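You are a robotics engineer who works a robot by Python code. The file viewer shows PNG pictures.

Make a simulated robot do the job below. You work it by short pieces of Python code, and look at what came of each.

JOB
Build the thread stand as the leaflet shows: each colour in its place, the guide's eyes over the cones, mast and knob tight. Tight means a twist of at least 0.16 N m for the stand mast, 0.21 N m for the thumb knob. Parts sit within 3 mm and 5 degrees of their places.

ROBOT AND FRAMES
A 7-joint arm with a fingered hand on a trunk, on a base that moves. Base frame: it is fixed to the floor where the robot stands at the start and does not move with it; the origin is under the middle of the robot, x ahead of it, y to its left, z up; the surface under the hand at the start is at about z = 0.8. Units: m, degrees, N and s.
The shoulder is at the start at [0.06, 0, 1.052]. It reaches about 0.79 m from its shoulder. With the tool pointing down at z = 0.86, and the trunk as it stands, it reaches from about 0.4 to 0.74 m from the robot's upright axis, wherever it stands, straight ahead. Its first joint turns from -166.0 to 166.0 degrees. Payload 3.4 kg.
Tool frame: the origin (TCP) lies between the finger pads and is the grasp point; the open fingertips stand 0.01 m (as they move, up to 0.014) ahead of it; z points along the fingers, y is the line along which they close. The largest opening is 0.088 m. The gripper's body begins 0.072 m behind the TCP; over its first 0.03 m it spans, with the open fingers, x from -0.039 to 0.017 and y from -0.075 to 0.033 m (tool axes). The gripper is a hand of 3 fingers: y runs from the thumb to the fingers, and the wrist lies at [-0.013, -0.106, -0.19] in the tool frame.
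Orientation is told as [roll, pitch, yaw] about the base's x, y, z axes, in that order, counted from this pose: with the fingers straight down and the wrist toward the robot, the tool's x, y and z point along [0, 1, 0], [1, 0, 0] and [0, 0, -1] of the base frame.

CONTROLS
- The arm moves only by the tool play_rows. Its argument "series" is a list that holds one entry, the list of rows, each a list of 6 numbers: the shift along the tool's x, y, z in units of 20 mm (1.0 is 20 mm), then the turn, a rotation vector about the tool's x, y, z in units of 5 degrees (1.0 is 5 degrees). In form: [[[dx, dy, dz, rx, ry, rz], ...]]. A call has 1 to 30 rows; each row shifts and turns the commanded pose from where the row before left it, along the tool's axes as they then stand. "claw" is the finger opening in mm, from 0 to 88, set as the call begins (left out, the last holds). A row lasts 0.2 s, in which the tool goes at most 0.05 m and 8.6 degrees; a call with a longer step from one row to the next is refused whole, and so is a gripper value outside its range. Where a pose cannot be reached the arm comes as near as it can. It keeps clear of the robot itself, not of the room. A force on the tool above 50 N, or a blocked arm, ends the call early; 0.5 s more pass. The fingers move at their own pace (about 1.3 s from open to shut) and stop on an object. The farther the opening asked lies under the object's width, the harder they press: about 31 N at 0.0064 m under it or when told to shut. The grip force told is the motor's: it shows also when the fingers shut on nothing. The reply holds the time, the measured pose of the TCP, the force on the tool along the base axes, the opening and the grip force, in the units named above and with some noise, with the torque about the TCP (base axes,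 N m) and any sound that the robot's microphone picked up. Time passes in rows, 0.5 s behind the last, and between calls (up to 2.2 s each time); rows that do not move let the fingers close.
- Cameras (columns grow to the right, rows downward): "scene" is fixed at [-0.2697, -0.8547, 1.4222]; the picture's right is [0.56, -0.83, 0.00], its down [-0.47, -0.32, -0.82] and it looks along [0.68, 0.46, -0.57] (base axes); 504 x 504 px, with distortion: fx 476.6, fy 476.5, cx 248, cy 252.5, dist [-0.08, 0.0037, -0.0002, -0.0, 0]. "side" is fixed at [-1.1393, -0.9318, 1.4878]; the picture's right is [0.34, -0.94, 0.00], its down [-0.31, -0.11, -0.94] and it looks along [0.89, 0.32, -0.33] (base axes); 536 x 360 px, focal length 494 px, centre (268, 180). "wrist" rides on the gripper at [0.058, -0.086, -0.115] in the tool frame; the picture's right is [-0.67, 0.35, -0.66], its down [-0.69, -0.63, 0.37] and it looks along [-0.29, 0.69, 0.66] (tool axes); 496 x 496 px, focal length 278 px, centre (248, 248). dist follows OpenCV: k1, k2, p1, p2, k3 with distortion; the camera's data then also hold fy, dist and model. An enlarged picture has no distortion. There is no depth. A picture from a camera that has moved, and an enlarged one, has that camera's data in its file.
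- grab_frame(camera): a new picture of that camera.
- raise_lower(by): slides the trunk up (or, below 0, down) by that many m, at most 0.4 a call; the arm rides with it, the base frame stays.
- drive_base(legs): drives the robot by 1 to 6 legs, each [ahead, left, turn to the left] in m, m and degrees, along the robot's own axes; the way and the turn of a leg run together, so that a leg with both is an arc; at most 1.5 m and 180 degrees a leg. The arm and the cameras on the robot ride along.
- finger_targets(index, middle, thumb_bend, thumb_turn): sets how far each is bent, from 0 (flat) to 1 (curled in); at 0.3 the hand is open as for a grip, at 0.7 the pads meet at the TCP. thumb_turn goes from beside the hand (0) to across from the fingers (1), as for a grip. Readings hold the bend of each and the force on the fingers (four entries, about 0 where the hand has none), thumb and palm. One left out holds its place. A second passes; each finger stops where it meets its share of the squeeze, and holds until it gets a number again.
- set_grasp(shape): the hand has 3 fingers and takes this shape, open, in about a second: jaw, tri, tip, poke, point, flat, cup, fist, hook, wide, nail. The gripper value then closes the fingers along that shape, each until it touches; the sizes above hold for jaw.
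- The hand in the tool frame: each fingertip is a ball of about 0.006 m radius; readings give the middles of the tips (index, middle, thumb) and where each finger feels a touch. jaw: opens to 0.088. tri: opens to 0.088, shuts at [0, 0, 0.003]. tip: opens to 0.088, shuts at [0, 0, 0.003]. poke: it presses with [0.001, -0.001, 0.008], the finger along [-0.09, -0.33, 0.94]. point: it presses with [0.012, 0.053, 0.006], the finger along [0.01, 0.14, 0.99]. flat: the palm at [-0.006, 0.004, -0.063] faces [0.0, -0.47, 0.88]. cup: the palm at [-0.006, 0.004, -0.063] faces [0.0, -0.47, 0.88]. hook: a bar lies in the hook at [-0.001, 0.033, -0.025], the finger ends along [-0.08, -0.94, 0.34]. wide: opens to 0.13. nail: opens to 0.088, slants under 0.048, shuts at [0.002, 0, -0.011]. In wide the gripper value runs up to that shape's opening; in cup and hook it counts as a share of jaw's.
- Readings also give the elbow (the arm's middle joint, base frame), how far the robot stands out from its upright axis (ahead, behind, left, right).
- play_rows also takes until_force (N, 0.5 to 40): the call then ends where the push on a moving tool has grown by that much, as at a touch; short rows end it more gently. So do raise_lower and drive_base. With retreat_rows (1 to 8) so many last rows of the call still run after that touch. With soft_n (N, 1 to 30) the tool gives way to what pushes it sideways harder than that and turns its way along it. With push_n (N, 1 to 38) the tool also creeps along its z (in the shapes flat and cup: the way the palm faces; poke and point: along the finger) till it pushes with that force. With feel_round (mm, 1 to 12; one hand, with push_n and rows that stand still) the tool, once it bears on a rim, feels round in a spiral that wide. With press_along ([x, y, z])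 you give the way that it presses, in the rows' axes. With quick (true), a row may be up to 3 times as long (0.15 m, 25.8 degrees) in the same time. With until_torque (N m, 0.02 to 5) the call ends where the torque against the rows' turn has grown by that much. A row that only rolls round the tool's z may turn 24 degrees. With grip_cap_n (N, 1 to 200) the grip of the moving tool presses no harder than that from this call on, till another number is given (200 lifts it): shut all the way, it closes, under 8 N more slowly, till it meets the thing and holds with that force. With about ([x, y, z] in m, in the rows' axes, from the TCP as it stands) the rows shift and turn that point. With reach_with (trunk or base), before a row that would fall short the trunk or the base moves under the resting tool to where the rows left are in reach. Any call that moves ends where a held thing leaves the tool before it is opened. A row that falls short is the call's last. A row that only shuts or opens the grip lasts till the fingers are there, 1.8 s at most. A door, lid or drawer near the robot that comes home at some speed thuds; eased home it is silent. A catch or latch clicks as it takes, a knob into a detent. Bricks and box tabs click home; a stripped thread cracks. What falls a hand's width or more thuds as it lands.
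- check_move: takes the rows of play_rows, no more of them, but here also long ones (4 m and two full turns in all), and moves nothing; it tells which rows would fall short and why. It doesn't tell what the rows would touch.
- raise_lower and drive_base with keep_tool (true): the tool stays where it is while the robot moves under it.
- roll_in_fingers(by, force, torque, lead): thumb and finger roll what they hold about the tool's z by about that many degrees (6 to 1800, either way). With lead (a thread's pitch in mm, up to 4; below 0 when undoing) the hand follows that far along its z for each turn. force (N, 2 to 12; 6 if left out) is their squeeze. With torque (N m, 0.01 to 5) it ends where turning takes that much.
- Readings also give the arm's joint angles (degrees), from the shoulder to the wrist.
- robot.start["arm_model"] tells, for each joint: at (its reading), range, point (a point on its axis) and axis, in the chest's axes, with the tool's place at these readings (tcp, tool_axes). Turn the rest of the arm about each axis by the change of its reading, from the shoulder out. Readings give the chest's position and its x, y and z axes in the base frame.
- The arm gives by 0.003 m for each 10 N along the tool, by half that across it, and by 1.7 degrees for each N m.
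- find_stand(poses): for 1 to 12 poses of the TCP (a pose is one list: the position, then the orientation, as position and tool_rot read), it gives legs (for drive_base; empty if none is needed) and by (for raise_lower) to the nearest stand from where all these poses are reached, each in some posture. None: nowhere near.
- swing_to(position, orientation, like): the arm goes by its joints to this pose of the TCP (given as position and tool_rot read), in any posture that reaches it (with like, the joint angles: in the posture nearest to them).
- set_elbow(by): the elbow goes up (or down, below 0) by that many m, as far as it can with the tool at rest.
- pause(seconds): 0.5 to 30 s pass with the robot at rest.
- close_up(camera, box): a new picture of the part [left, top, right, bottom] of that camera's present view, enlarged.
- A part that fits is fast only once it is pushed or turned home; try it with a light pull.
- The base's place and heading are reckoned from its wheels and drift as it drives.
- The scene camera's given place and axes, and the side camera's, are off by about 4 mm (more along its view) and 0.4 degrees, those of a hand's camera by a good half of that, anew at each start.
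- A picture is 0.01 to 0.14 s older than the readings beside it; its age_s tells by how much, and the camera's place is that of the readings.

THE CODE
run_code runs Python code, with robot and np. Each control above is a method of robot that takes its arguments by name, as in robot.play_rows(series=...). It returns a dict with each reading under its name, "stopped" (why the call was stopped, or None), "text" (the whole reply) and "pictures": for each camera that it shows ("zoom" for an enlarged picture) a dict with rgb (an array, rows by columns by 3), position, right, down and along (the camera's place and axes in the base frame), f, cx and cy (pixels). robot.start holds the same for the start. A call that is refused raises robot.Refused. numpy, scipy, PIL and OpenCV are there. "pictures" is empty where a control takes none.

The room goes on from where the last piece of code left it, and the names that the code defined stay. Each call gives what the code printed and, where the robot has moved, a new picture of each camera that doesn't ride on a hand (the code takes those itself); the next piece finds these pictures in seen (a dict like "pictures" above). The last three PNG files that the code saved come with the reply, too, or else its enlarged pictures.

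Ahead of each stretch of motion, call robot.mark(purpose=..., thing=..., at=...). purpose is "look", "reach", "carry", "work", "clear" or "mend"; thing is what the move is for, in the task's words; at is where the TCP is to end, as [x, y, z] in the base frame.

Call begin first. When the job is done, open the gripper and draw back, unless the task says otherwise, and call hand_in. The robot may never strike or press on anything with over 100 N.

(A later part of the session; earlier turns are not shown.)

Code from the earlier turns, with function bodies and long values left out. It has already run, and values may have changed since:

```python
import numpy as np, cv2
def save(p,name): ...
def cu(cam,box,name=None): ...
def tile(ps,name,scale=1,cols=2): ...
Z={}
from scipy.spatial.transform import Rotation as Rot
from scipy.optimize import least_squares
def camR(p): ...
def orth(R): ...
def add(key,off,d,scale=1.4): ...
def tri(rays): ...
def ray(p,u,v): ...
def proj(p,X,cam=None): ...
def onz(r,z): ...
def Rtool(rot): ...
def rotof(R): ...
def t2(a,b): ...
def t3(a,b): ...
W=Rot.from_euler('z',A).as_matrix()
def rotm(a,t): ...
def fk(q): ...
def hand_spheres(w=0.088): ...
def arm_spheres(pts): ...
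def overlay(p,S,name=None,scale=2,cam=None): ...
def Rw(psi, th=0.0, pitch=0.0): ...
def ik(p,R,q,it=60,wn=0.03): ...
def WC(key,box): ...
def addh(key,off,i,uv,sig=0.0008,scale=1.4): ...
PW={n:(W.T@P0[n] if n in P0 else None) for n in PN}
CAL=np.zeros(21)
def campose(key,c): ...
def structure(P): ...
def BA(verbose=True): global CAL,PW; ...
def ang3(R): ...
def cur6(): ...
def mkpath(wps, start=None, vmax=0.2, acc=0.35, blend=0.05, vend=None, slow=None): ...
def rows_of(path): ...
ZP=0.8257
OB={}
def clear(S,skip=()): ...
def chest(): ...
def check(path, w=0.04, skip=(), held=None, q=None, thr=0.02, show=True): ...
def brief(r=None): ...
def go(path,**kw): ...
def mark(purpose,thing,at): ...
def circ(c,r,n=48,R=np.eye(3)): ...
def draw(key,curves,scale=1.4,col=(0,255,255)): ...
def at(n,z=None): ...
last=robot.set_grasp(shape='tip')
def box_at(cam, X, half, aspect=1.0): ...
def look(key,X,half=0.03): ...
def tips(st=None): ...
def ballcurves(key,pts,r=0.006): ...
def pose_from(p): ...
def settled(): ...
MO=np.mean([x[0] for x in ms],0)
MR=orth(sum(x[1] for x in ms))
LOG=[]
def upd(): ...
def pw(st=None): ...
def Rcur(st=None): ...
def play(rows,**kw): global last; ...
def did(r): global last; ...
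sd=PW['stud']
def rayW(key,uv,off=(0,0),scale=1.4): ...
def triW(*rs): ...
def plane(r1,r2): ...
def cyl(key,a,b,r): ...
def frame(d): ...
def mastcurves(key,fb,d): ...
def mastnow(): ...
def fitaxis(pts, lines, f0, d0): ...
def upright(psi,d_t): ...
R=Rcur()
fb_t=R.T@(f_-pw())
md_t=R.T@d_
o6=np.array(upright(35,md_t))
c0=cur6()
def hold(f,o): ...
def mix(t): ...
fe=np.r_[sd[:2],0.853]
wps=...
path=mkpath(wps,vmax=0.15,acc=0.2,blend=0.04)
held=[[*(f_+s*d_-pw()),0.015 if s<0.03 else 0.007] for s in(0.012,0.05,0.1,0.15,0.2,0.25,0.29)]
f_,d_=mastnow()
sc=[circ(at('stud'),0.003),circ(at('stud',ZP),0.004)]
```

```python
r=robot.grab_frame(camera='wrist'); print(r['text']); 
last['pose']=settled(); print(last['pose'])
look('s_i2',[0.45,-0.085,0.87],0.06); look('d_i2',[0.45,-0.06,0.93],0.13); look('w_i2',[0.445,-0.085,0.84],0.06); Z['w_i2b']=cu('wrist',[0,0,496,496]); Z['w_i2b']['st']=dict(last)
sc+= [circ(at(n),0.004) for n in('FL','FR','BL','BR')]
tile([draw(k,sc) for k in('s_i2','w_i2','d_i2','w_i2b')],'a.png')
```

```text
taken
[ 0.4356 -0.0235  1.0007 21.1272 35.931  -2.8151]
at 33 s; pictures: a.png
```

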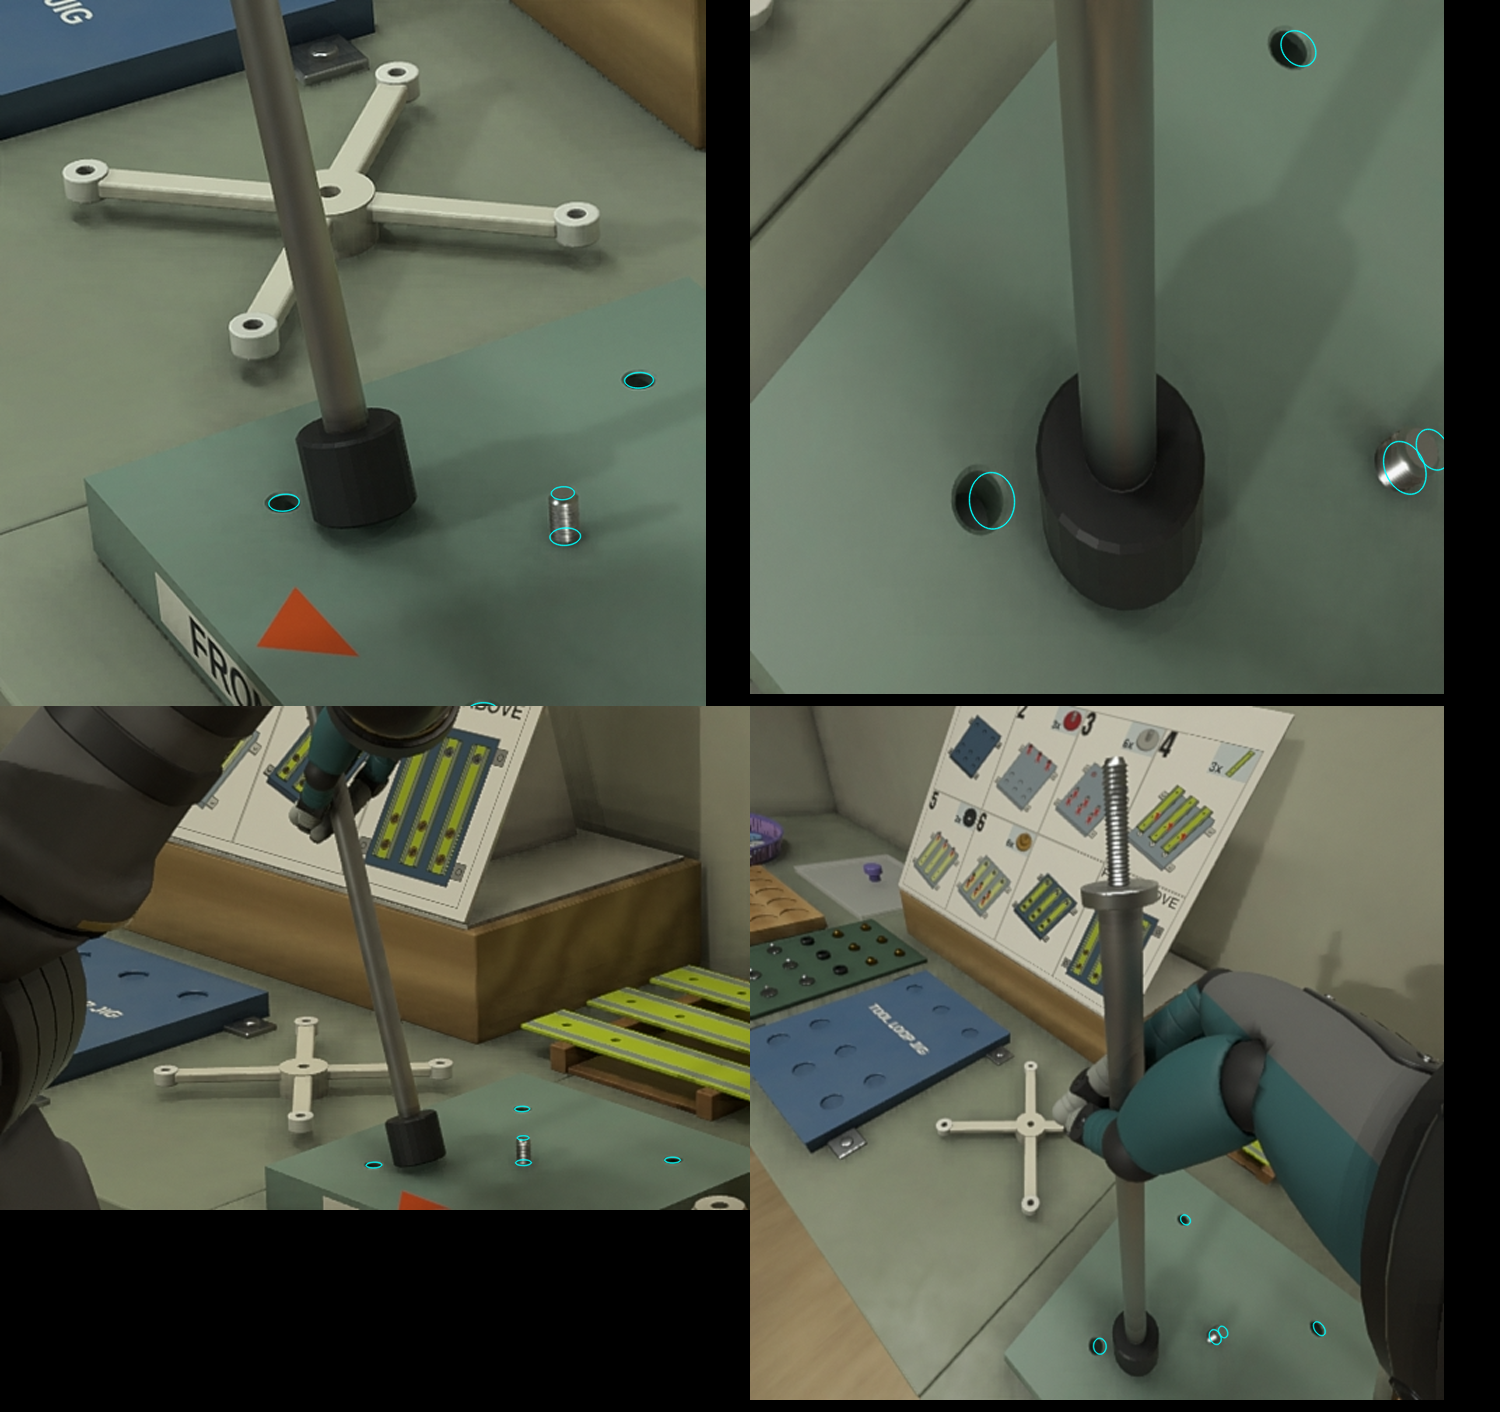

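```python
f_,d_=fitaxis([(rayW('w_i2b',(1120,894),(750,706)),0.267),(rayW('w_i2b',(1114,760),(750,706)),0.2945),(rayW('s_i2',(348.5,428)),0.024),(rayW('w_i2',(1120,460),(750,0)),0.024),(rayW('d_i2',(412,1119),(0,706)),0.024)],[rayW('s_i2',(253,0)),rayW('w_i2',(1104,0),(750,0)),rayW('d_i2',(343,800),(0,706))],np.array([0.45,-0.09,0.83]),np.array([0,0.3,0.95]))
R=Rcur(); fb_t=R.T@(f_-pw()); md_t=R.T@d_; print(f_,d_,np.degrees(np.arccos(d_[2])),fb_t,md_t)
print('cross x=0',fb_t-md_t*fb_t[0]/md_t[0])
look('d_i3',pw(),0.045); look('w_i3',pw()+[0,-0.015,0.02],0.045)
tile([draw(k,mastcurves(k,f_,d_)+ballcurves(k,tips())) for k in('s_i2','w_i3','d_i3','w_i2b')],'a.png')
```

```text
res mm [ 0.4 -0.3  1.   1.5 -0.9 -0.1  1.8  0.7 -1.3 -1.   0.8  1.1 -2.9]
[ 0.4424 -0.0977  0.8292] [0.0209 0.3086 0.951 ] 18.017055762161878 [-0.1587 -0.0252  0.0957] [ 0.785   0.1603 -0.5984]
cross x=0 [ 0.      0.0072 -0.0253]
at 33 s; pictures: a.png
```

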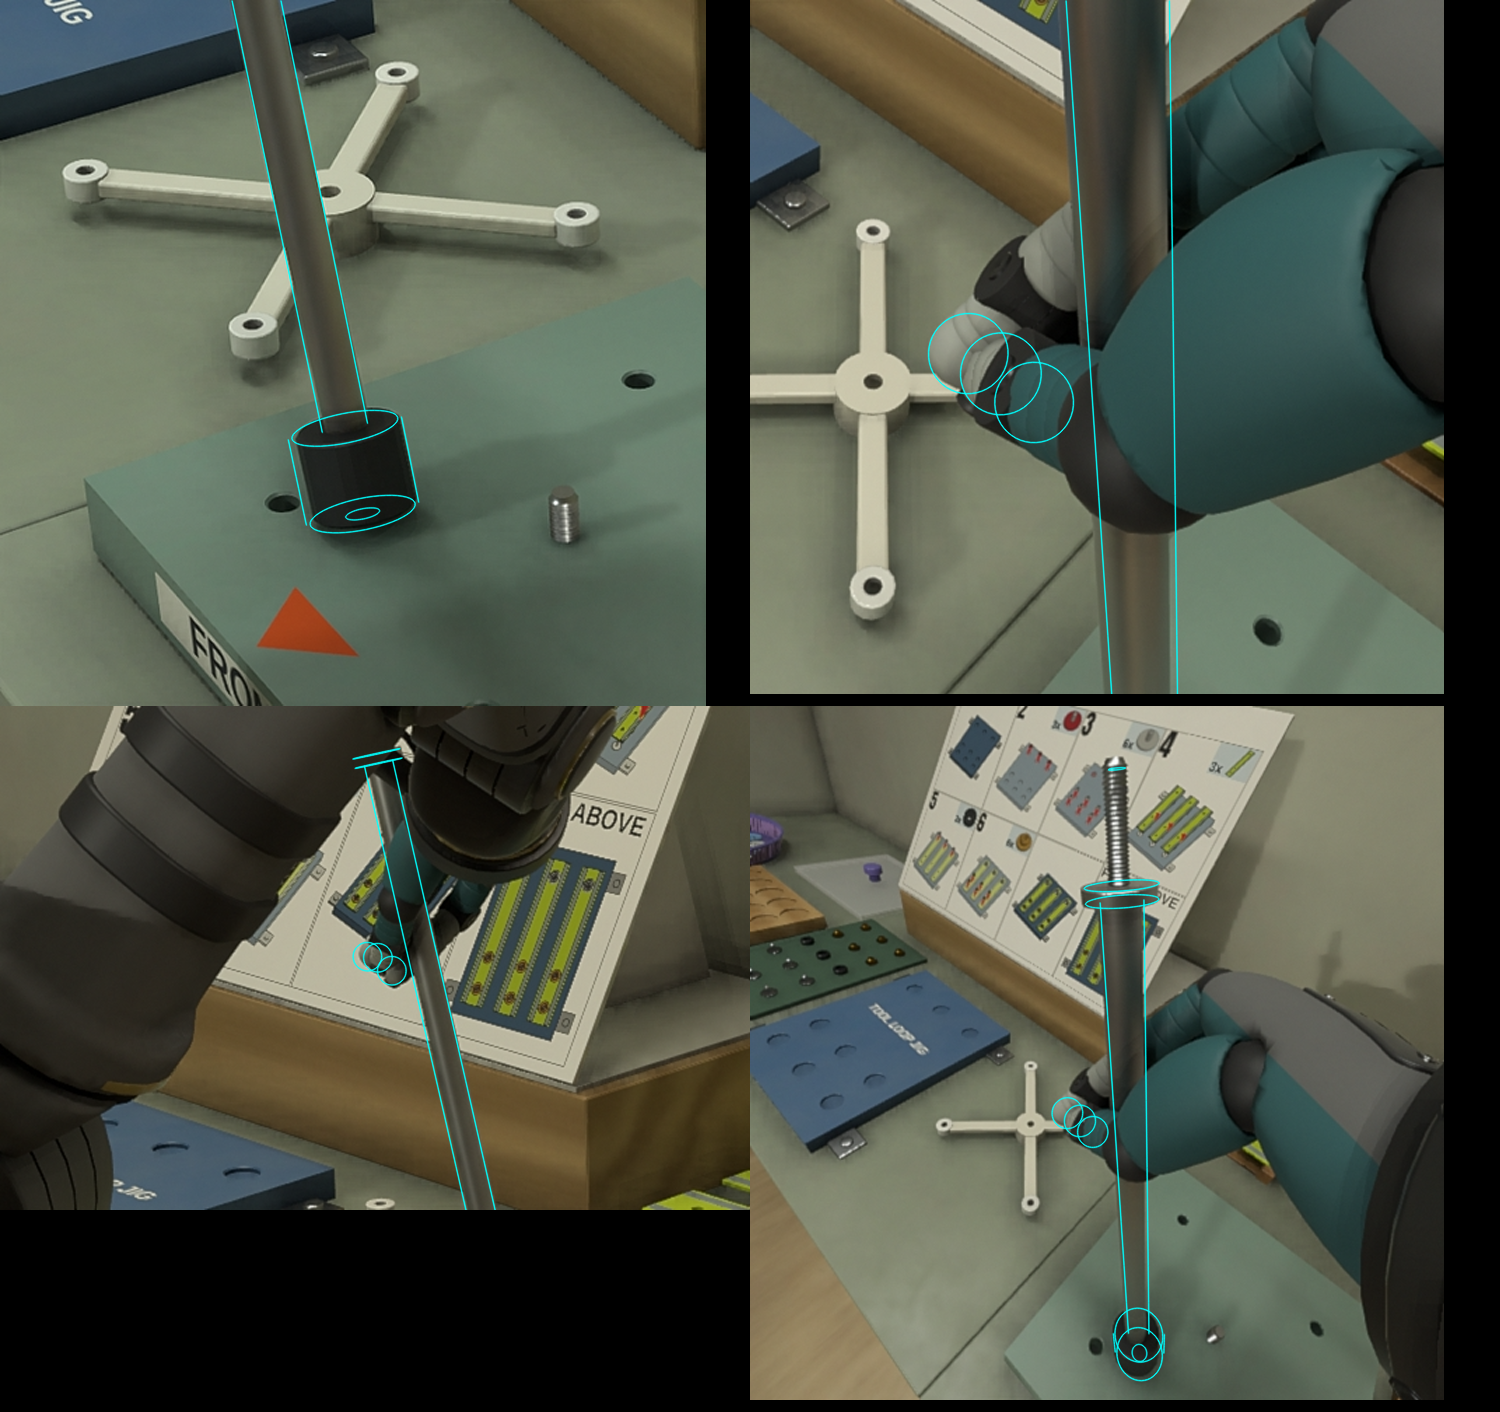

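```python
c0=cur6(); ring=np.array([0,0.003,-0.029]); o7=[20,55,0]
cen=np.array([0.4425,-0.0985,1.018])
tg7=[*(cen-Rw(*o7)@ring),*o7]
path=mkpath([tg7],vmax=0.055,acc=0.08,slow=(0.05,0.035))
check(path,0.005,thr=0.04); print(tg7)
mark('mend','stand mast',tg7)
go(path)
did(robot.pause(seconds=1.5))
f_=np.array([0.4425,-0.0985,ZP]); d_=np.array([0,0,1.])
look('s_j1',[0.45,-0.095,0.87],0.06); look('d_j1',[0.445,-0.09,0.95],0.16); look('w_j1',[0.445,-0.095,0.84],0.06); Z['w_j1b']=cu('wrist',[0,0,496,496]); Z['w_j1b']['st']=dict(last)
tile([draw(k,sc+mastcurves(k,f_,d_)) for k in('s_j1','w_j1','d_j1','w_j1b')],'a.png')
```

```text
rows 16 ikerr 0.0 qend [ 68  52  81 119  18  24 -21] margin 28.0 {}
[np.float64(0.4315560936494385), np.float64(-0.07720327762169535), np.float64(1.0013662833458197), 20, 55, 0]
t 37.0 stop None pose [ 0.4326 -0.0813  1.0003] [19.9 54.6  0.2] F [0.2 0.2 0.6] T [-0.01  0.01  0.04] w 0.0001 gf 20.3 q [68.9, 60.4, 85.5, 118.0, -5.3, 24.0, -1.7] chestz 1.0517
    finger forces: [0.1, 0.0, 0.0, 0.0, 0.1, 0.1]
    fingertips: [[0.0046, -0.0018, 0.0025], [-0.0087, 0.0015, 0.0004], [-0.0009, 0.0003, -0.0007]]
    joints allow a turn about the tool's z of: [160.0, -140.0]
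t 38.5 stop None pose [ 0.4325 -0.0813  1.0003] [19.9 54.6  0.2] F [-0.5  0.1 -0.5] T [-0.01 -0.01 -0.03] w 0.0001 gf 19.3 q [68.9, 60.4, 85.5, 118.0, -5.3, 24.0, -1.7] chestz 1.0517
    mean force: [0.09, 0.26, 0.02]
    finger forces: [0.1, 0.0, 0.0, 0.0, 0.0, 0.1]
    fingertips: [[0.0046, -0.0018, 0.0025], [-0.0087, 0.0015, 0.0004], [-0.0009, 0.0003, -0.0007]]
at 39 s; pictures: scene, side, a.png
```

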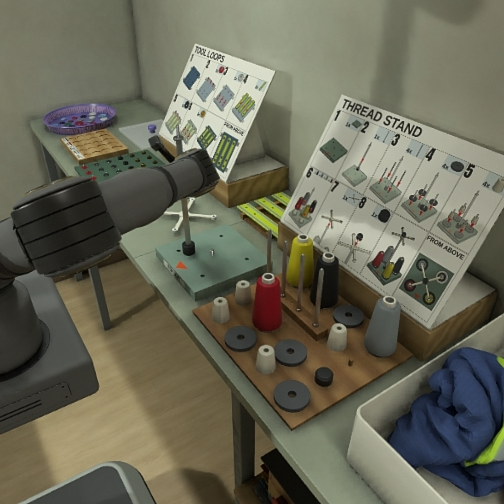

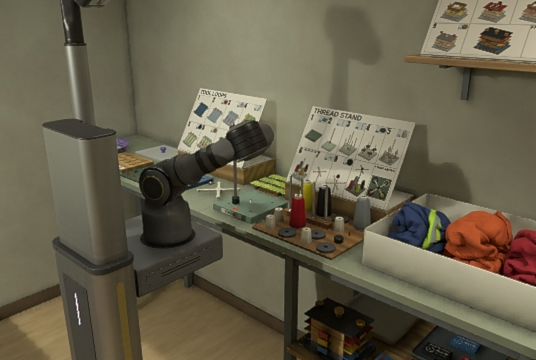

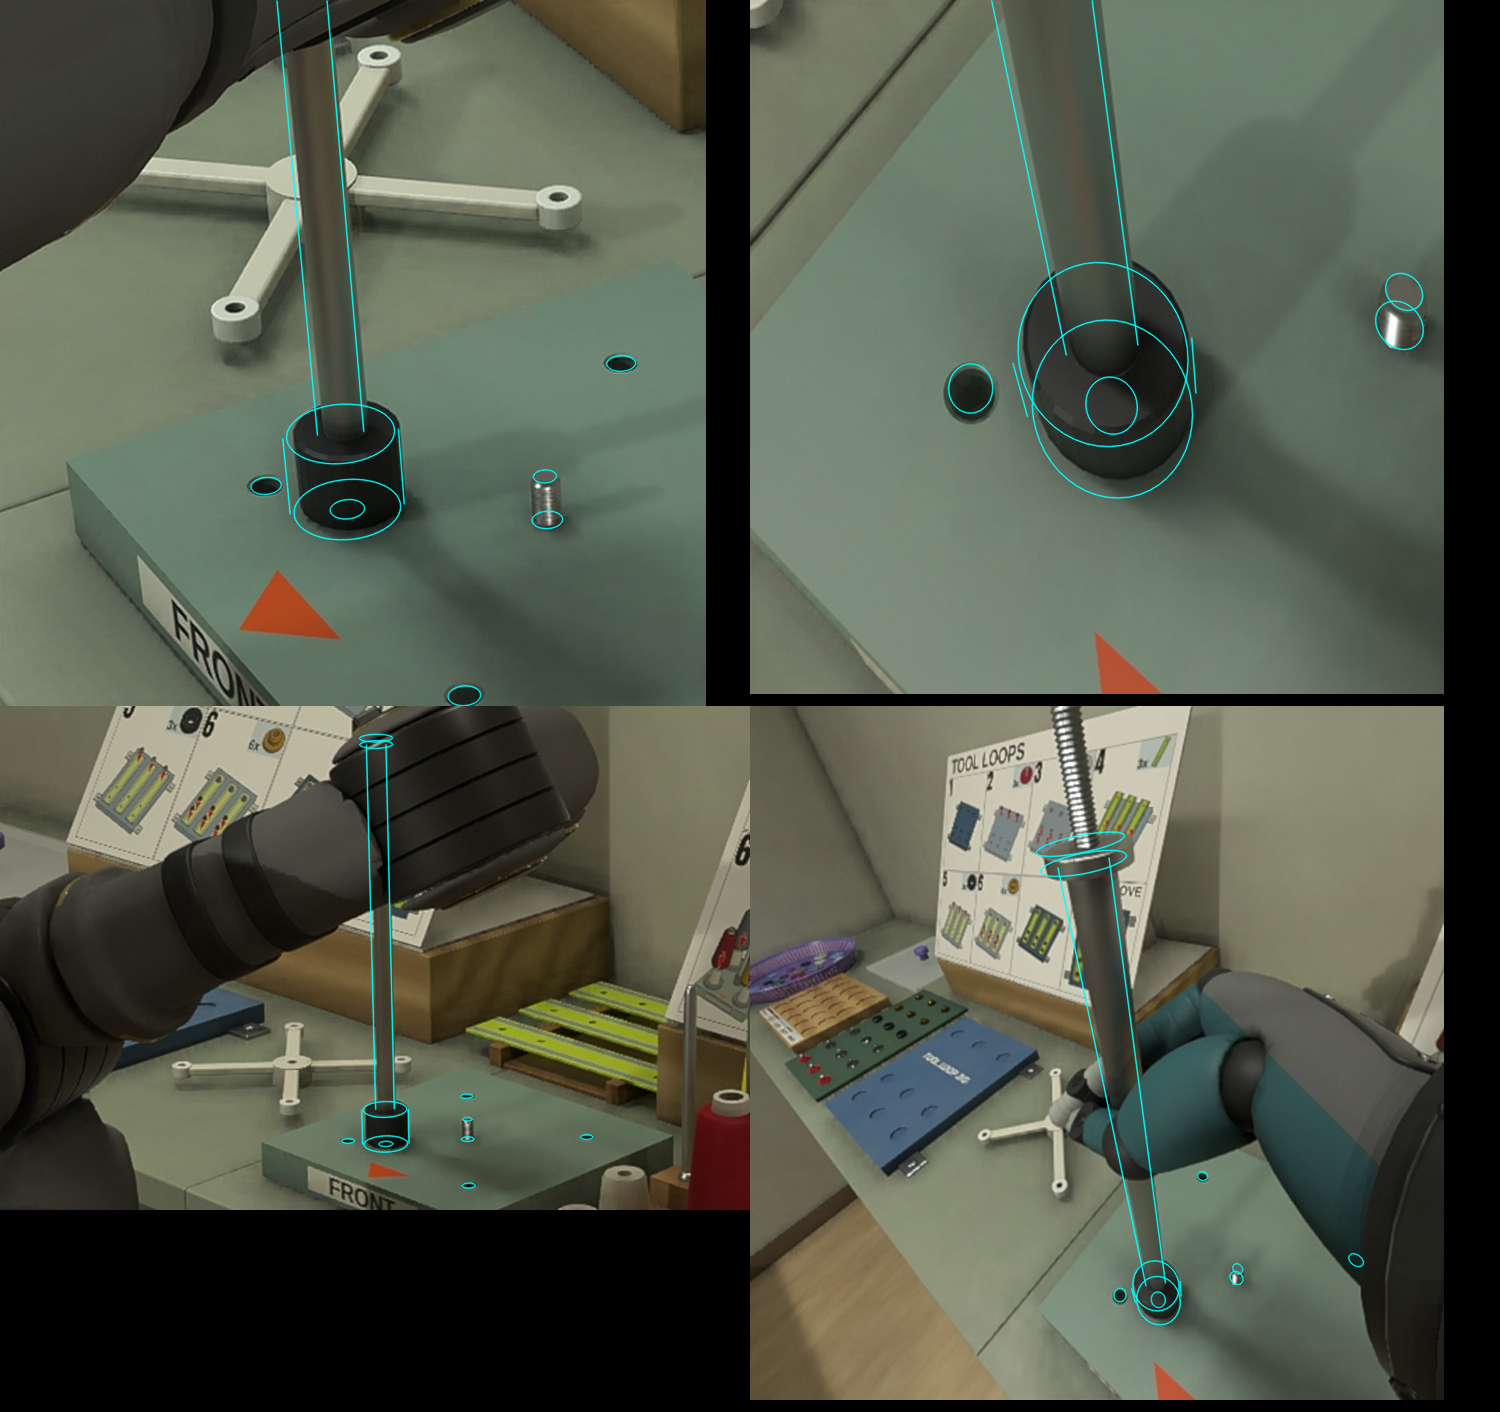

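```python
f_,d_=fitaxis([(rayW('w_j1b',(1088,857),(750,706)),0.267),(rayW('s_j1',(347,430)),0.0225),(rayW('w_j1',(1107,345),(750,0)),0.0225)],[rayW('s_j1',(308,60)),rayW('w_j1',(1051,0),(750,0)),rayW('d_j1',(381,930),(0,706)),rayW('d_j1',(385,1100),(0,706))],f_,d_)
print(f_,d_); print(np.round(np.array(LOG)*[1000,1000,1000,1,1,1],1))
_ik=ik
def ik(p,R,q,it=60,wn=0.0): return _ik(p,R,q,it,0.0)
def setmast(c,z0):
    OB['mfoot']=(c[0],c[1],z0,z0+0.023,0.0145,0.0145); OB['mast']=(c[0],c[1],z0,z0+0.265,0.006,0.006); OB['mcol']=(c[0],c[1],z0+0.265,z0+0.269,0.01,0.01); OB['mtop']=(c[0],c[1],z0+0.269,z0+0.2945,0.003,0.003)
mc=(f_+0.2*d_)[:2]; setmast(mc,ZP); print(mc)
zc=ZP+0.267
def ax(z,psi,th,pt): return [*(np.r_[mc,z]-Rw(psi,th)@np.array(pt)),psi,th]
wps=[ax(1.035,24,54,[0,0.002,-0.026]),ax(1.06,40,42,[0,0,-0.008]),ax(1.10,62,18,[0,0,0]),ax(zc+0.008,80,0,[-0.001,0,0.003])]
path=mkpath(wps,vmax=0.14,acc=0.12,blend=0.05)
check(path[:5],0.01,thr=0.03); check(path,0.05,thr=0.03); print(np.round(path,3))
print(robot.check_move(series=[rows_of(path)])['text'])
```

```text
res mm [-0.1 -0.3 -0.5  0.5  0.2 -0.6 -0.4 -0.1  0.6  0.6]
[ 0.4447 -0.0974  0.8269] [-0.0276 -0.0294  0.9992]
[[-0.1 -0.9 -0.2 -0.1 -0.1  0.1]
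 [ 0.9  0.7  0.5  0.1 -0.1  0. ]
 [-0.8  0.1 -0.2  0.  -0.  -0. ]
 [ 0.3  1.4 -0.2  0.1 -0.1  0.1]
 [ 0.4  1.4 -0.3  0.1 -0.1  0.1]
 [-0.8 -0.1 -0.1 -0.   0.   0.2]
 [-0.8 -0.1 -0.1 -0.   0.   0.2]
 [-0.8 -0.1 -0.1 -0.   0.   0.2]
 [-0.7  0.6 -0.1 -0.1 -0.  -0.1]
 [ 0.4 -0.4 -0.7  0.  -0.1  0. ]
 [ 0.4 -0.3 -0.6  0.1 -0.2  0. ]
 [-0.4  0.3  1.6  0.1 -0.   0. ]
 [-0.7  0.5  0.6  0.1  0.1  0. ]
 [ 0.6 -1.9 -0.8  0.2 -0.1 -0.2]
 [ 0.6 -1.9 -0.8  0.1 -0.1 -0. ]]
[ 0.4391 -0.1032]
rows 4 ikerr 0.0 qend [ 68  58  87 113  -3  33  -5] margin 29.0 {'mast': (5, 0), 'mcol': (23, 3)}
rows 22 ikerr 0.0 qend [ 52  33  83  86  -2  67 -57] margin 29.0 {'mcol': (10, 11), 'mast': (11, 0), 'mtop': (17, 11)}
[[ 0.432 -0.081  1.    19.946 54.576  0.152]
 [ 0.432 -0.082  1.002 20.26  54.531  0.141]
 [ 0.431 -0.082  1.006 21.209 54.374  0.106]
 [ 0.431 -0.084  1.013 22.873 53.811  0.064]
 [ 0.43  -0.086  1.02  25.255 52.598  0.028]
 [ 0.431 -0.089  1.029 28.304 50.669  0.006]
 [ 0.432 -0.092  1.037 31.981 48.014  0.   ]
 [ 0.434 -0.095  1.045 35.963 44.904  0.   ]
 [ 0.435 -0.098  1.054 39.819 41.57   0.   ]
 [ 0.436 -0.1    1.061 43.531 38.018  0.   ]
 [ 0.437 -0.1    1.069 47.089 34.267  0.   ]
 [ 0.437 -0.101  1.076 50.59  30.448  0.   ]
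 [ 0.438 -0.102  1.083 54.091 26.628  0.   ]
 [ 0.438 -0.102  1.09  57.612 22.804  0.   ]
 [ 0.439 -0.103  1.096 61.227 18.964  0.   ]
 [ 0.439 -0.103  1.1   64.93  15.122  0.   ]
 [ 0.439 -0.103  1.101 68.702 11.299  0.   ]
 [ 0.439 -0.103  1.102 72.154  7.846  0.   ]
 [ 0.438 -0.103  1.103 74.978  5.022  0.   ]
 [ 0.438 -0.103  1.103 77.175  2.825  0.   ]
 [ 0.438 -0.103  1.103 78.744  1.256  0.   ]
 [ 0.438 -0.103  1.104 79.685  0.315  0.   ]
 [ 0.438 -0.103  1.104 80.     0.     0.   ]]
every row is in reach
fingertips at the last pose, as now bent (base frame): [[0.36, -0.261, 1.102], [0.373, -0.267, 1.103], [0.365, -0.264, 1.105]]
at 39 s; pictures: scene, side
```

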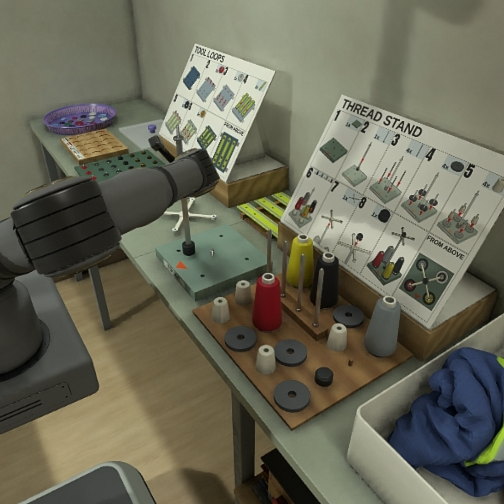

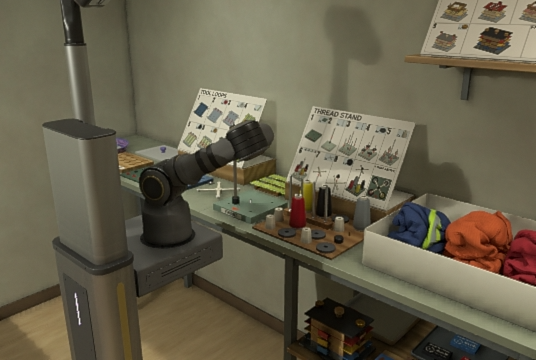

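```python
ims=[]
for i,t in enumerate((2.0,0.7,0.5)):
    did(robot.pause(seconds=t))
    k='w_k%d'%i; Z[k]=cu('wrist',[180,40,310,170]); Z[k]['st']=dict(last); ims.append(draw(k,mastcurves(k,np.array([0.4447,-0.0978,ZP]),np.array([0,0,1.]))))
look('s_k',[0.445,-0.098,0.86],0.04); ims.append(draw('s_k',sc+mastcurves('s_k',np.array([0.4447,-0.0978,ZP]),np.array([0,0,1.]))))
tile(ims,'a.png')
```

```text
t 40.5 stop None pose [ 0.4325 -0.0813  1.0003] [19.9 54.6  0.2] F [ 0.7  0.2 -0.1] T [0.01 0.02 0.02] w 0.0001 gf 19.6 q [68.9, 60.4, 85.5, 118.0, -5.3, 24.0, -1.7] chestz 1.0517
    mean force: [-0.04, 0.05, 0.13]
    finger forces: [0.1, 0.0, 0.0, 0.0, 0.0, 0.0]
    fingertips: [[0.0046, -0.0018, 0.0025], [-0.0087, 0.0015, 0.0004], [-0.0009, 0.0003, -0.0007]]
t 41.2 stop None pose [ 0.4325 -0.0813  1.0003] [19.9 54.6  0.2] F [ 0.5 -0.8  0. ] T [ 0.   -0.01 -0.01] w 0.0001 gf 20.5 q [68.9, 60.4, 85.5, 118.0, -5.3, 24.0, -1.7] chestz 1.0517
    mean force: [-0.13, 0.29, 0.04]
    finger forces: [0.1, 0.1, 0.1, 0.0, 0.0, 0.1]
    fingertips: [[0.0046, -0.0018, 0.0025], [-0.0087, 0.0015, 0.0004], [-0.0009, 0.0003, -0.0007]]
t 41.8 stop None pose [ 0.4325 -0.0813  1.0003] [19.9 54.6  0.2] F [ 0.5  0.3 -0.5] T [-0.03  0.01 -0.02] w 0.0001 gf 20.1 q [68.9, 60.4, 85.5, 118.0, -5.3, 24.0, -1.7] chestz 1.0517
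    mean force: [-0.05, -0.33, 0.15]
    finger forces: [0.1, 0.1, 0.0, 0.0, 0.0, 0.1]
    fingertips: [[0.0046, -0.0018, 0.0025], [-0.0087, 0.0015, 0.0004], [-0.0009, 0.0003, -0.0007]]
at 42 s; pictures: scene, side, a.png
```

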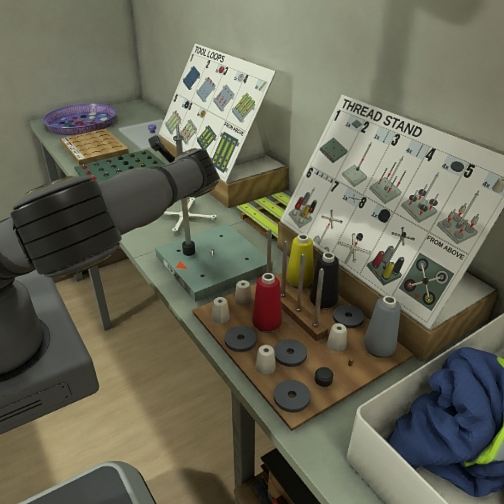

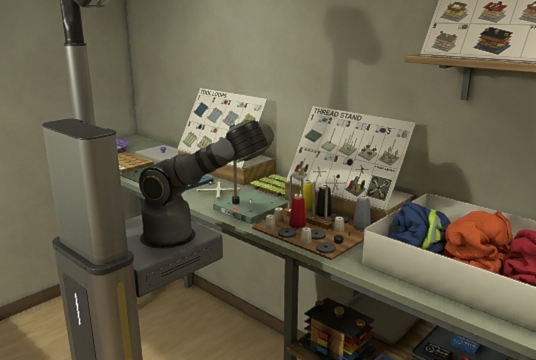

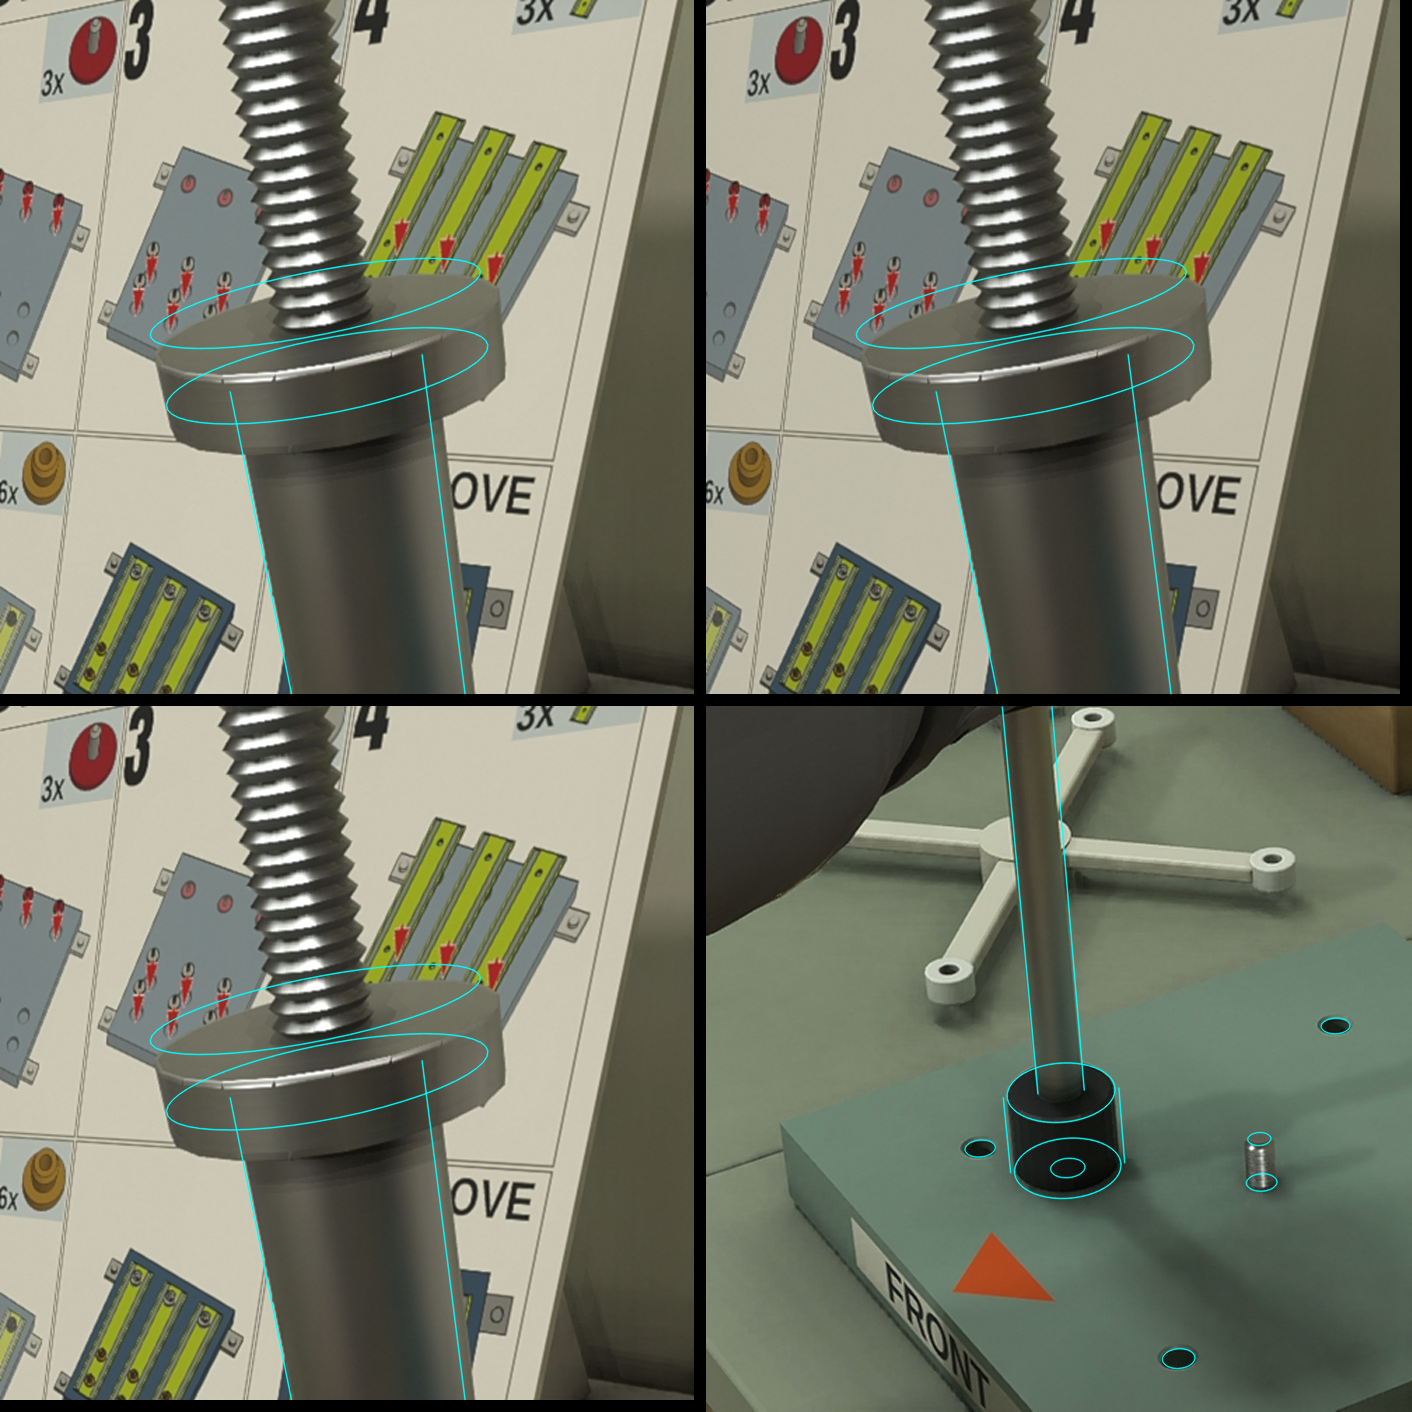

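```python
mc=np.array([0.4432,-0.0995]); setmast(mc,ZP)
wps=[ax(1.035,24,54,[0,0.002,-0.026]),ax(1.06,40,42,[0,0,-0.008]),ax(1.10,62,18,[0,0,0]),ax(zc+0.008,80,0,[-0.001,0,0.003])]
path=mkpath(wps,vmax=0.14,acc=0.12,blend=0.05)
check(path[:5],0.01,thr=0.03); check(path,0.05,thr=0.03)
mark('mend','stand mast',wps[-1])
go(path,claw=50)
f_=np.r_[mc,ZP]; d_=np.array([0,0,1.])
for k in('s_l1','w_l1','d_l1'): look(k,np.r_[mc,zc+0.005],0.035)
look('w_l1b',[0.465,-0.115,0.83],0.08)
tile([draw(k,sc+mastcurves(k,f_,d_)+ballcurves(k,tips())) for k in('s_l1','w_l1','d_l1','w_l1b')],'a.png')
```

```text
rows 4 ikerr 0.0 qend [ 67  58  87 112  -3  32  -5] margin 29.0 {'mast': (4, 0), 'mcol': (23, 3)}
rows 22 ikerr 0.0 qend [ 50  34  82  85  -3  67 -56] margin 29.0 {'mcol': (10, 11), 'mast': (14, 5), 'mtop': (17, 11)}
t 46.6 stop None pose [ 0.4411 -0.0963  1.105 ] [79.8  0.1 -0.1] F [-0.3 -0.2  0.3] T [ 0.03  0.01 -0.02] w 0.0493 gf 0.0 q [49.7, 50.1, 97.7, 84.5, -26.7, 70.6, -41.0] chestz 1.0514
    finger forces: [0.0, 0.0, 0.0, 0.0, 0.1, 0.1]
    fingertips: [[0.0053, 0.0317, 0.0033], [-0.0094, 0.0311, 0.0032], [0.0004, -0.0318, 0.0023]]
    joints allow a turn about the tool's z of: [180.0, -50.0]
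at 47 s; pictures: scene, side, a.png
```

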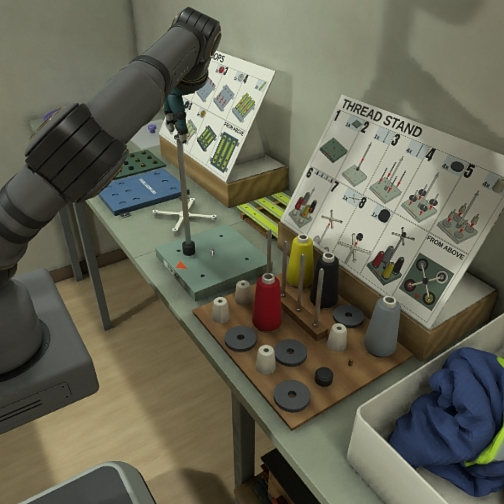

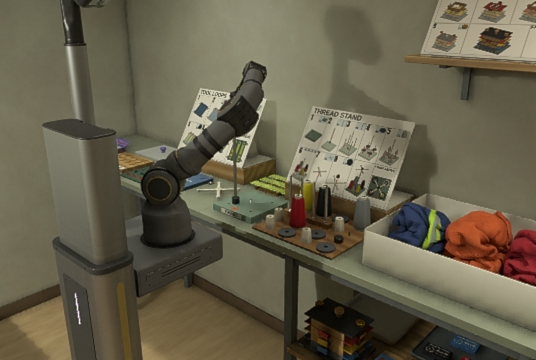

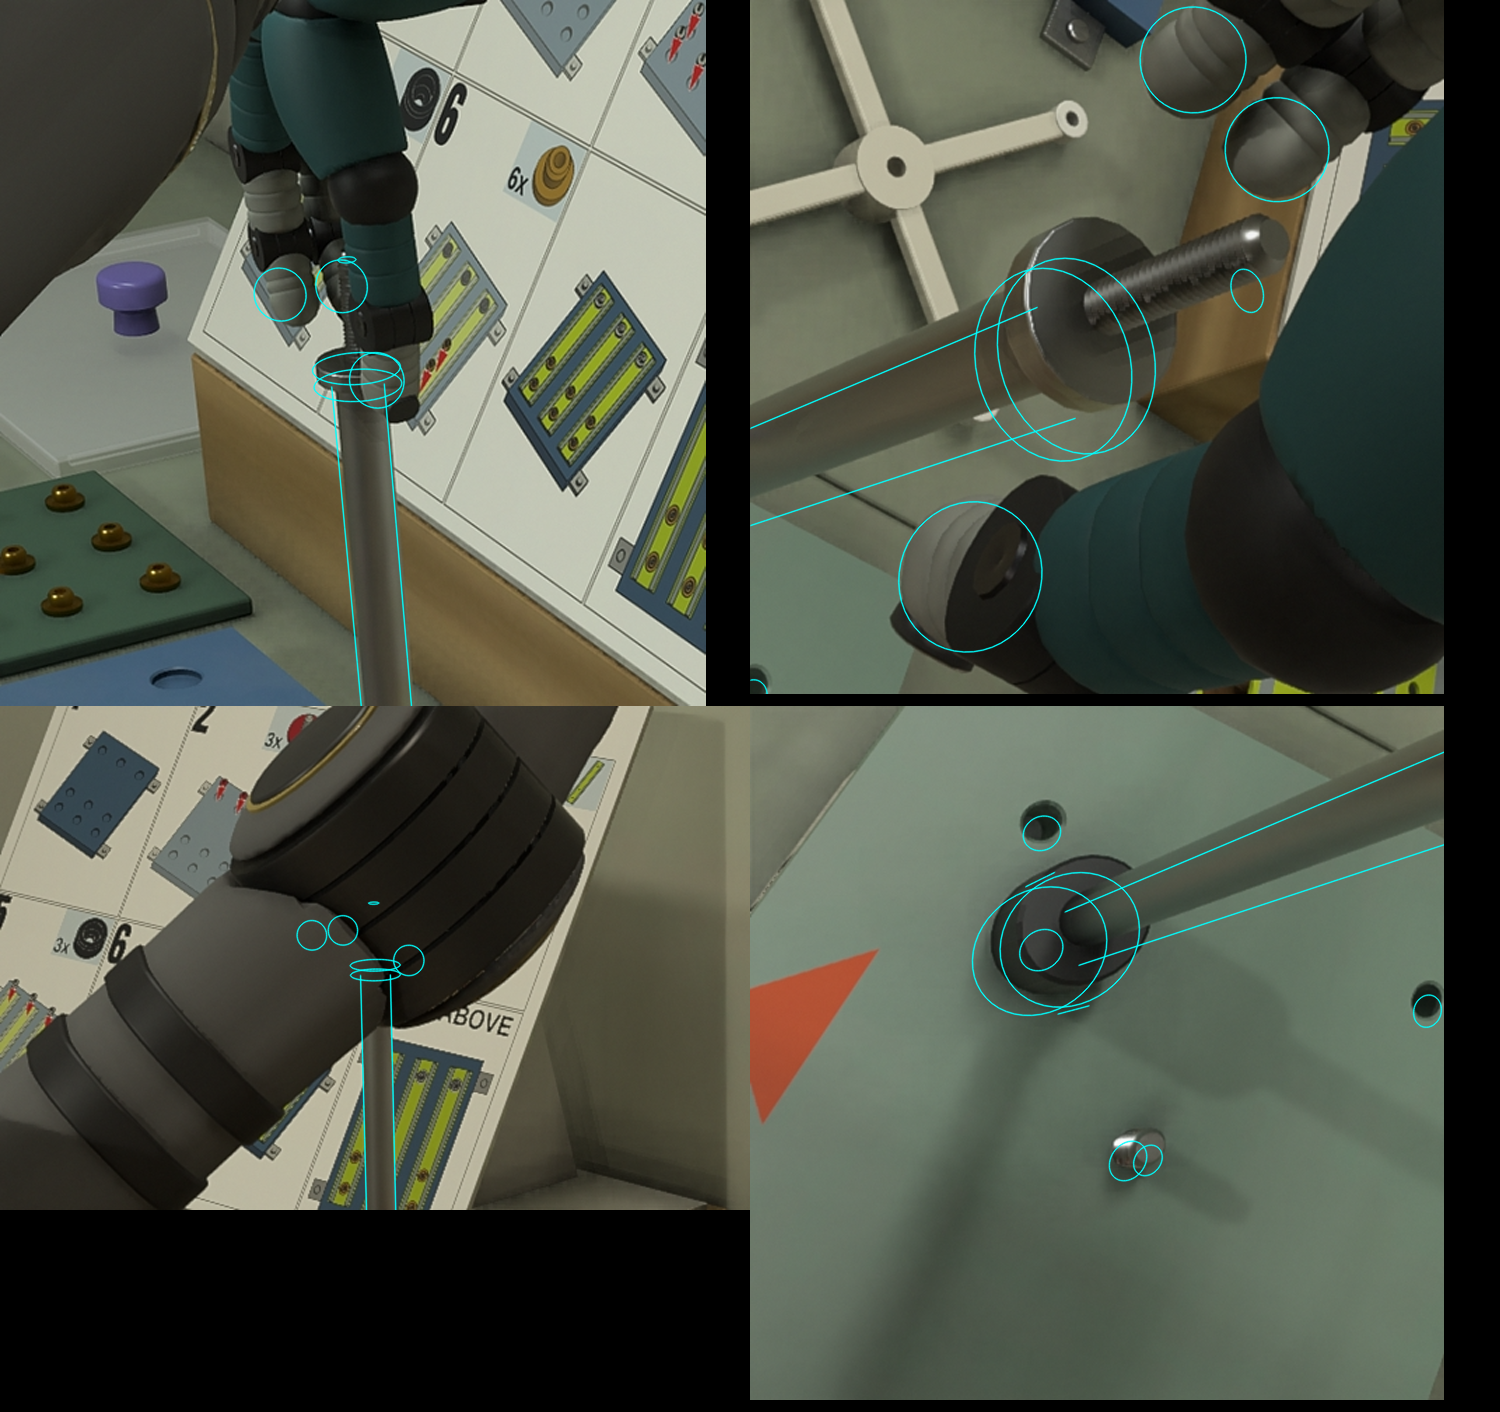

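```python
def obsn(key,uv,off=(0,0),scale=1.4):
    p=Z[key]; return key,np.array([((uv[0]-off[0])/scale-p['cx'])/p['f'],((uv[1]-off[1])/scale-p['cy'])/p['f'],1])
def solve(obs,x0=(),prior=None,sp=0.002,sr=0.004,show=True):
    # obs: (obsn, fn(x,p,R)->bench point, sigma); unknowns: hand pose error and x
    p0_,R0_=pw(),Rcur(); x0=np.array(x0,float)
    def un(y): return p0_+y[:3],Rot.from_rotvec(y[3:6]).as_matrix()@R0_
    def res(y,raw=False):
        p,R=un(y); D=R@R0_.T; r=[]
        for (k,d),fn,s in obs:
            o,C=campose(k,CAL)
            if k[0]=='w': o=p+D@(o-p0_); C=D@C
            X=fn(y[6:],p,R)
            if isinstance(X,tuple):
                n=np.cross(C@d,X[1]); r.append((X[0]-o)@n/np.linalg.norm(n)/(0.001 if raw else s))
            else:
                q=(X-o)@C; r+=list((q[:2]-d[:2]*q[2])/(0.001 if raw else s))
        if raw: return np.array(r)
        return np.r_[r,y[:3]/sp,y[3:6]/sr,[] if prior is None else prior(y[6:],p,R)]
    s=least_squares(res,np.r_[np.zeros(6),x0],x_scale=1e-3); p,R=un(s.x)
    if show: print('hand err mm',np.round(s.x[:3]*1000,1),'deg',np.round(np.degrees(s.x[3:6]),2),'res',np.round(res(s.x,True),1))
    return s.x[6:],p,R
def LM(n): return lambda x,p,R: PW[n]
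def TIP(i): 
    t=np.array(last['fingertips'][i]); return lambda x,p,R: p+R@t
def AXZ(z): return lambda x,p,R: np.r_[x[:2],z]
ob=[(obsn('w_l1',(896,167),(750,0)),LM('hub'),6e-4),(obsn('w_l1',(1072,118),(750,0)),LM('e2'),8e-4),(obsn('w_l1b',(1043,823),(750,706)),LM('FL'),3e-4),(obsn('w_l1b',(1428,1001),(750,706)),LM('BL'),3e-4),(obsn('w_l1b',(1151,1146),(750,706)),LM('stud'),3e-4),
(obsn('w_l1',(1102,308),(750,0)),lambda x,p,R:np.r_[x[:2],x[2]],2e-4),(obsn('w_l1',(1270,242),(750,0)),lambda x,p,R:np.r_[x[:2],x[2]+0.0255],3e-4),(obsn('w_l1b',(1086,919),(750,706)),AXZ(ZP+0.0225),4e-4),
(obsn('s_l1',(291,299)),TIP(0),6e-4),(obsn('s_l1',(361,364)),lambda x,p,R:np.r_[x[:2],x[2]],5e-4),(obsn('s_k',(1062,1094),(706,706)),AXZ(ZP+0.0225),4e-4)]
x,p,R=solve(ob,[*mc,ZP+0.269],prior=lambda x,p,R:[(x[2]-ZP-0.269)/0.001]); print(x,p,'collar top in tool',R.T@(x-p))
```

```text
hand err mm [ 1.3 -3.  -0.5] deg [ 0.16  0.04 -0.08] res [-0.  -0.1 -0.1  0.4  0.1 -0.2  0.1 -0.2 -0.2  0.3  0.   0.1 -0.1 -0.1  0.2 -0.   0.1  0.  -0.4 -0.2 -0.1  0.2]
[ 0.4453 -0.0968  1.0946] [ 0.4425 -0.0993  1.1045] collar top in tool [-0.0023  0.0029  0.0098]
at 47 s; pictures: none, as the robot has not moved
```

```python
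_campose=campose
def campose(key,c):
    p=Z[key] if isinstance(key,str) else key[1]
    st=p.get('st') if isinstance(key,str) else last
    if key[0]=='w' and st is not None and 'meas' in st:
        R=Rw(*st['pose'][3:]); o=st['pose'][:3]+R@MO; C=R@MR
        return o+C@c[12:15], C@Rot.from_rotvec(c[15:18]).as_matrix()
    return _campose(key,c)
def setpose(p,R):
    last['meas']=settled(); last['pose']=np.r_[p,ang3(R)]
    for k,z in Z.items():
        if z.get('st',{}).get('clock')==last['clock']: z['st']=dict(last)
def compose(p,R,rows):
    for r in rows:
        p=p+R@np.array(r[:3])*0.02; R=R@Rot.from_rotvec(np.radians(np.array(r[3:])*5.0)).as_matrix()
    return p,R
def after(prev,rows=None):
    # believed pose: follows the commands in free air, and the change of the readings where a call ends by itself
    m=settled(); last['meas']=m
    if rows is None:
        p=prev['pose'][:3]+m[:3]-prev['meas'][:3]; R=Rw(*m[3:])@Rw(*prev['meas'][3:]).T@Rw(*prev['pose'][3:])
    else: p,R=compose(prev['pose'][:3],Rw(*prev['pose'][3:]),rows)
    last['pose']=np.r_[p,ang3(R)]; brief()
    print('    meas-believed mm',np.round((m[:3]-p)*1000,1),'reading-believed',np.round((W.T@np.array(last['position'])-p)*1000,1),'deg',np.round(m[3:]-last['pose'][3:],1))
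def play(rows,**kw):
    global last
    prev=dict(last)
    for i in range(0,len(rows),30):
        last=robot.play_rows(series=[rows[i:i+30]],**kw)
        if last['stopped']: break
    after(prev,None if (last['stopped'] or any(k in kw for k in('push_n','soft_n','about'))) else rows); return last
def did(r):
    global last
    prev=dict(last); last=r; after(prev); return r
def row(d=(0,0,0),r=(0,0,0)): return [float(x) for x in np.r_[np.array(d)/0.02,np.array(r)/5]]
setpose(p,R); mc=x[:2].copy(); setmast(mc,ZP)
d=np.array([-0.0013,0.0029,0.0096])
play([row(d*0.35),row(d*0.45),row(d*0.2)],claw=34)
play([[0]*6],claw=0,grip_cap_n=8)
f_=np.r_[mc,ZP]
for k in('s_l2','w_l2'): look(k,np.r_[mc,zc+0.005],0.03)
look('s_l2b',[0.465,-0.115,0.84],0.04); look('w_l2b',[0.465,-0.115,0.83],0.08)
tile([draw(k,sc+mastcurves(k,f_,d_)+ballcurves(k,tips())) for k in('s_l2','w_l2','s_l2b','w_l2b')],'a.png')
```

```text
t 47.7 stop None pose [ 0.4443 -0.0966  1.0949] [79.7  0.1 -0.2] F [ 0.2 -0.2  0. ] T [-0.01 -0.    0.01] w 0.034 gf 0.0 q [49.4, 50.6, 96.7, 85.5, -27.1, 69.2, -41.2] chestz 1.0514
    finger forces: [0.1, 0.0, 0.0, 0.0, 0.1, 0.0]
    fingertips: [[0.0051, 0.0226, 0.0027], [-0.0087, 0.0219, 0.0033], [0.0001, -0.022, 0.0016]]
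    joints allow a turn about the tool's z of: [180.0, -60.0]
    meas-believed mm [0.1 0.5 0.1] reading-believed [-0.2  1.5 -0.3] deg [ 0.1 -0.1  0.2]
t 49.4 stop None pose [ 0.4443 -0.0966  1.0949] [79.7  0.1 -0.2] F [ 0.7  0.6 -0.4] T [ 0.    0.   -0.01] w 0.0166 gf 4.1 q [49.3, 50.6, 96.7, 85.4, -27.1, 69.2, -41.2] chestz 1.0514
    mean force: [0.18, -0.08, -0.08]
    finger forces: [3.0, 0.7, 0.0, 0.0, 3.6, 0.0]
    fingertips: [[0.0046, 0.0117, 0.0035], [-0.0092, 0.0111, 0.0026], [-0.0001, -0.0158, 0.0018]]
    touch: [[0.0029, 0.0079, 0.0028], [-0.0066, 0.007, 0.0039], [0.0008, -0.0111, 0.002]]
    joints allow a turn about the tool's z of: [180.0, -60.0]
    meas-believed mm [0.2 0.6 0.1] reading-believed [-0.   1.5 -0.3] deg [ 0.1 -0.2  0.2]
at 49 s; pictures: scene, side, a.png
```

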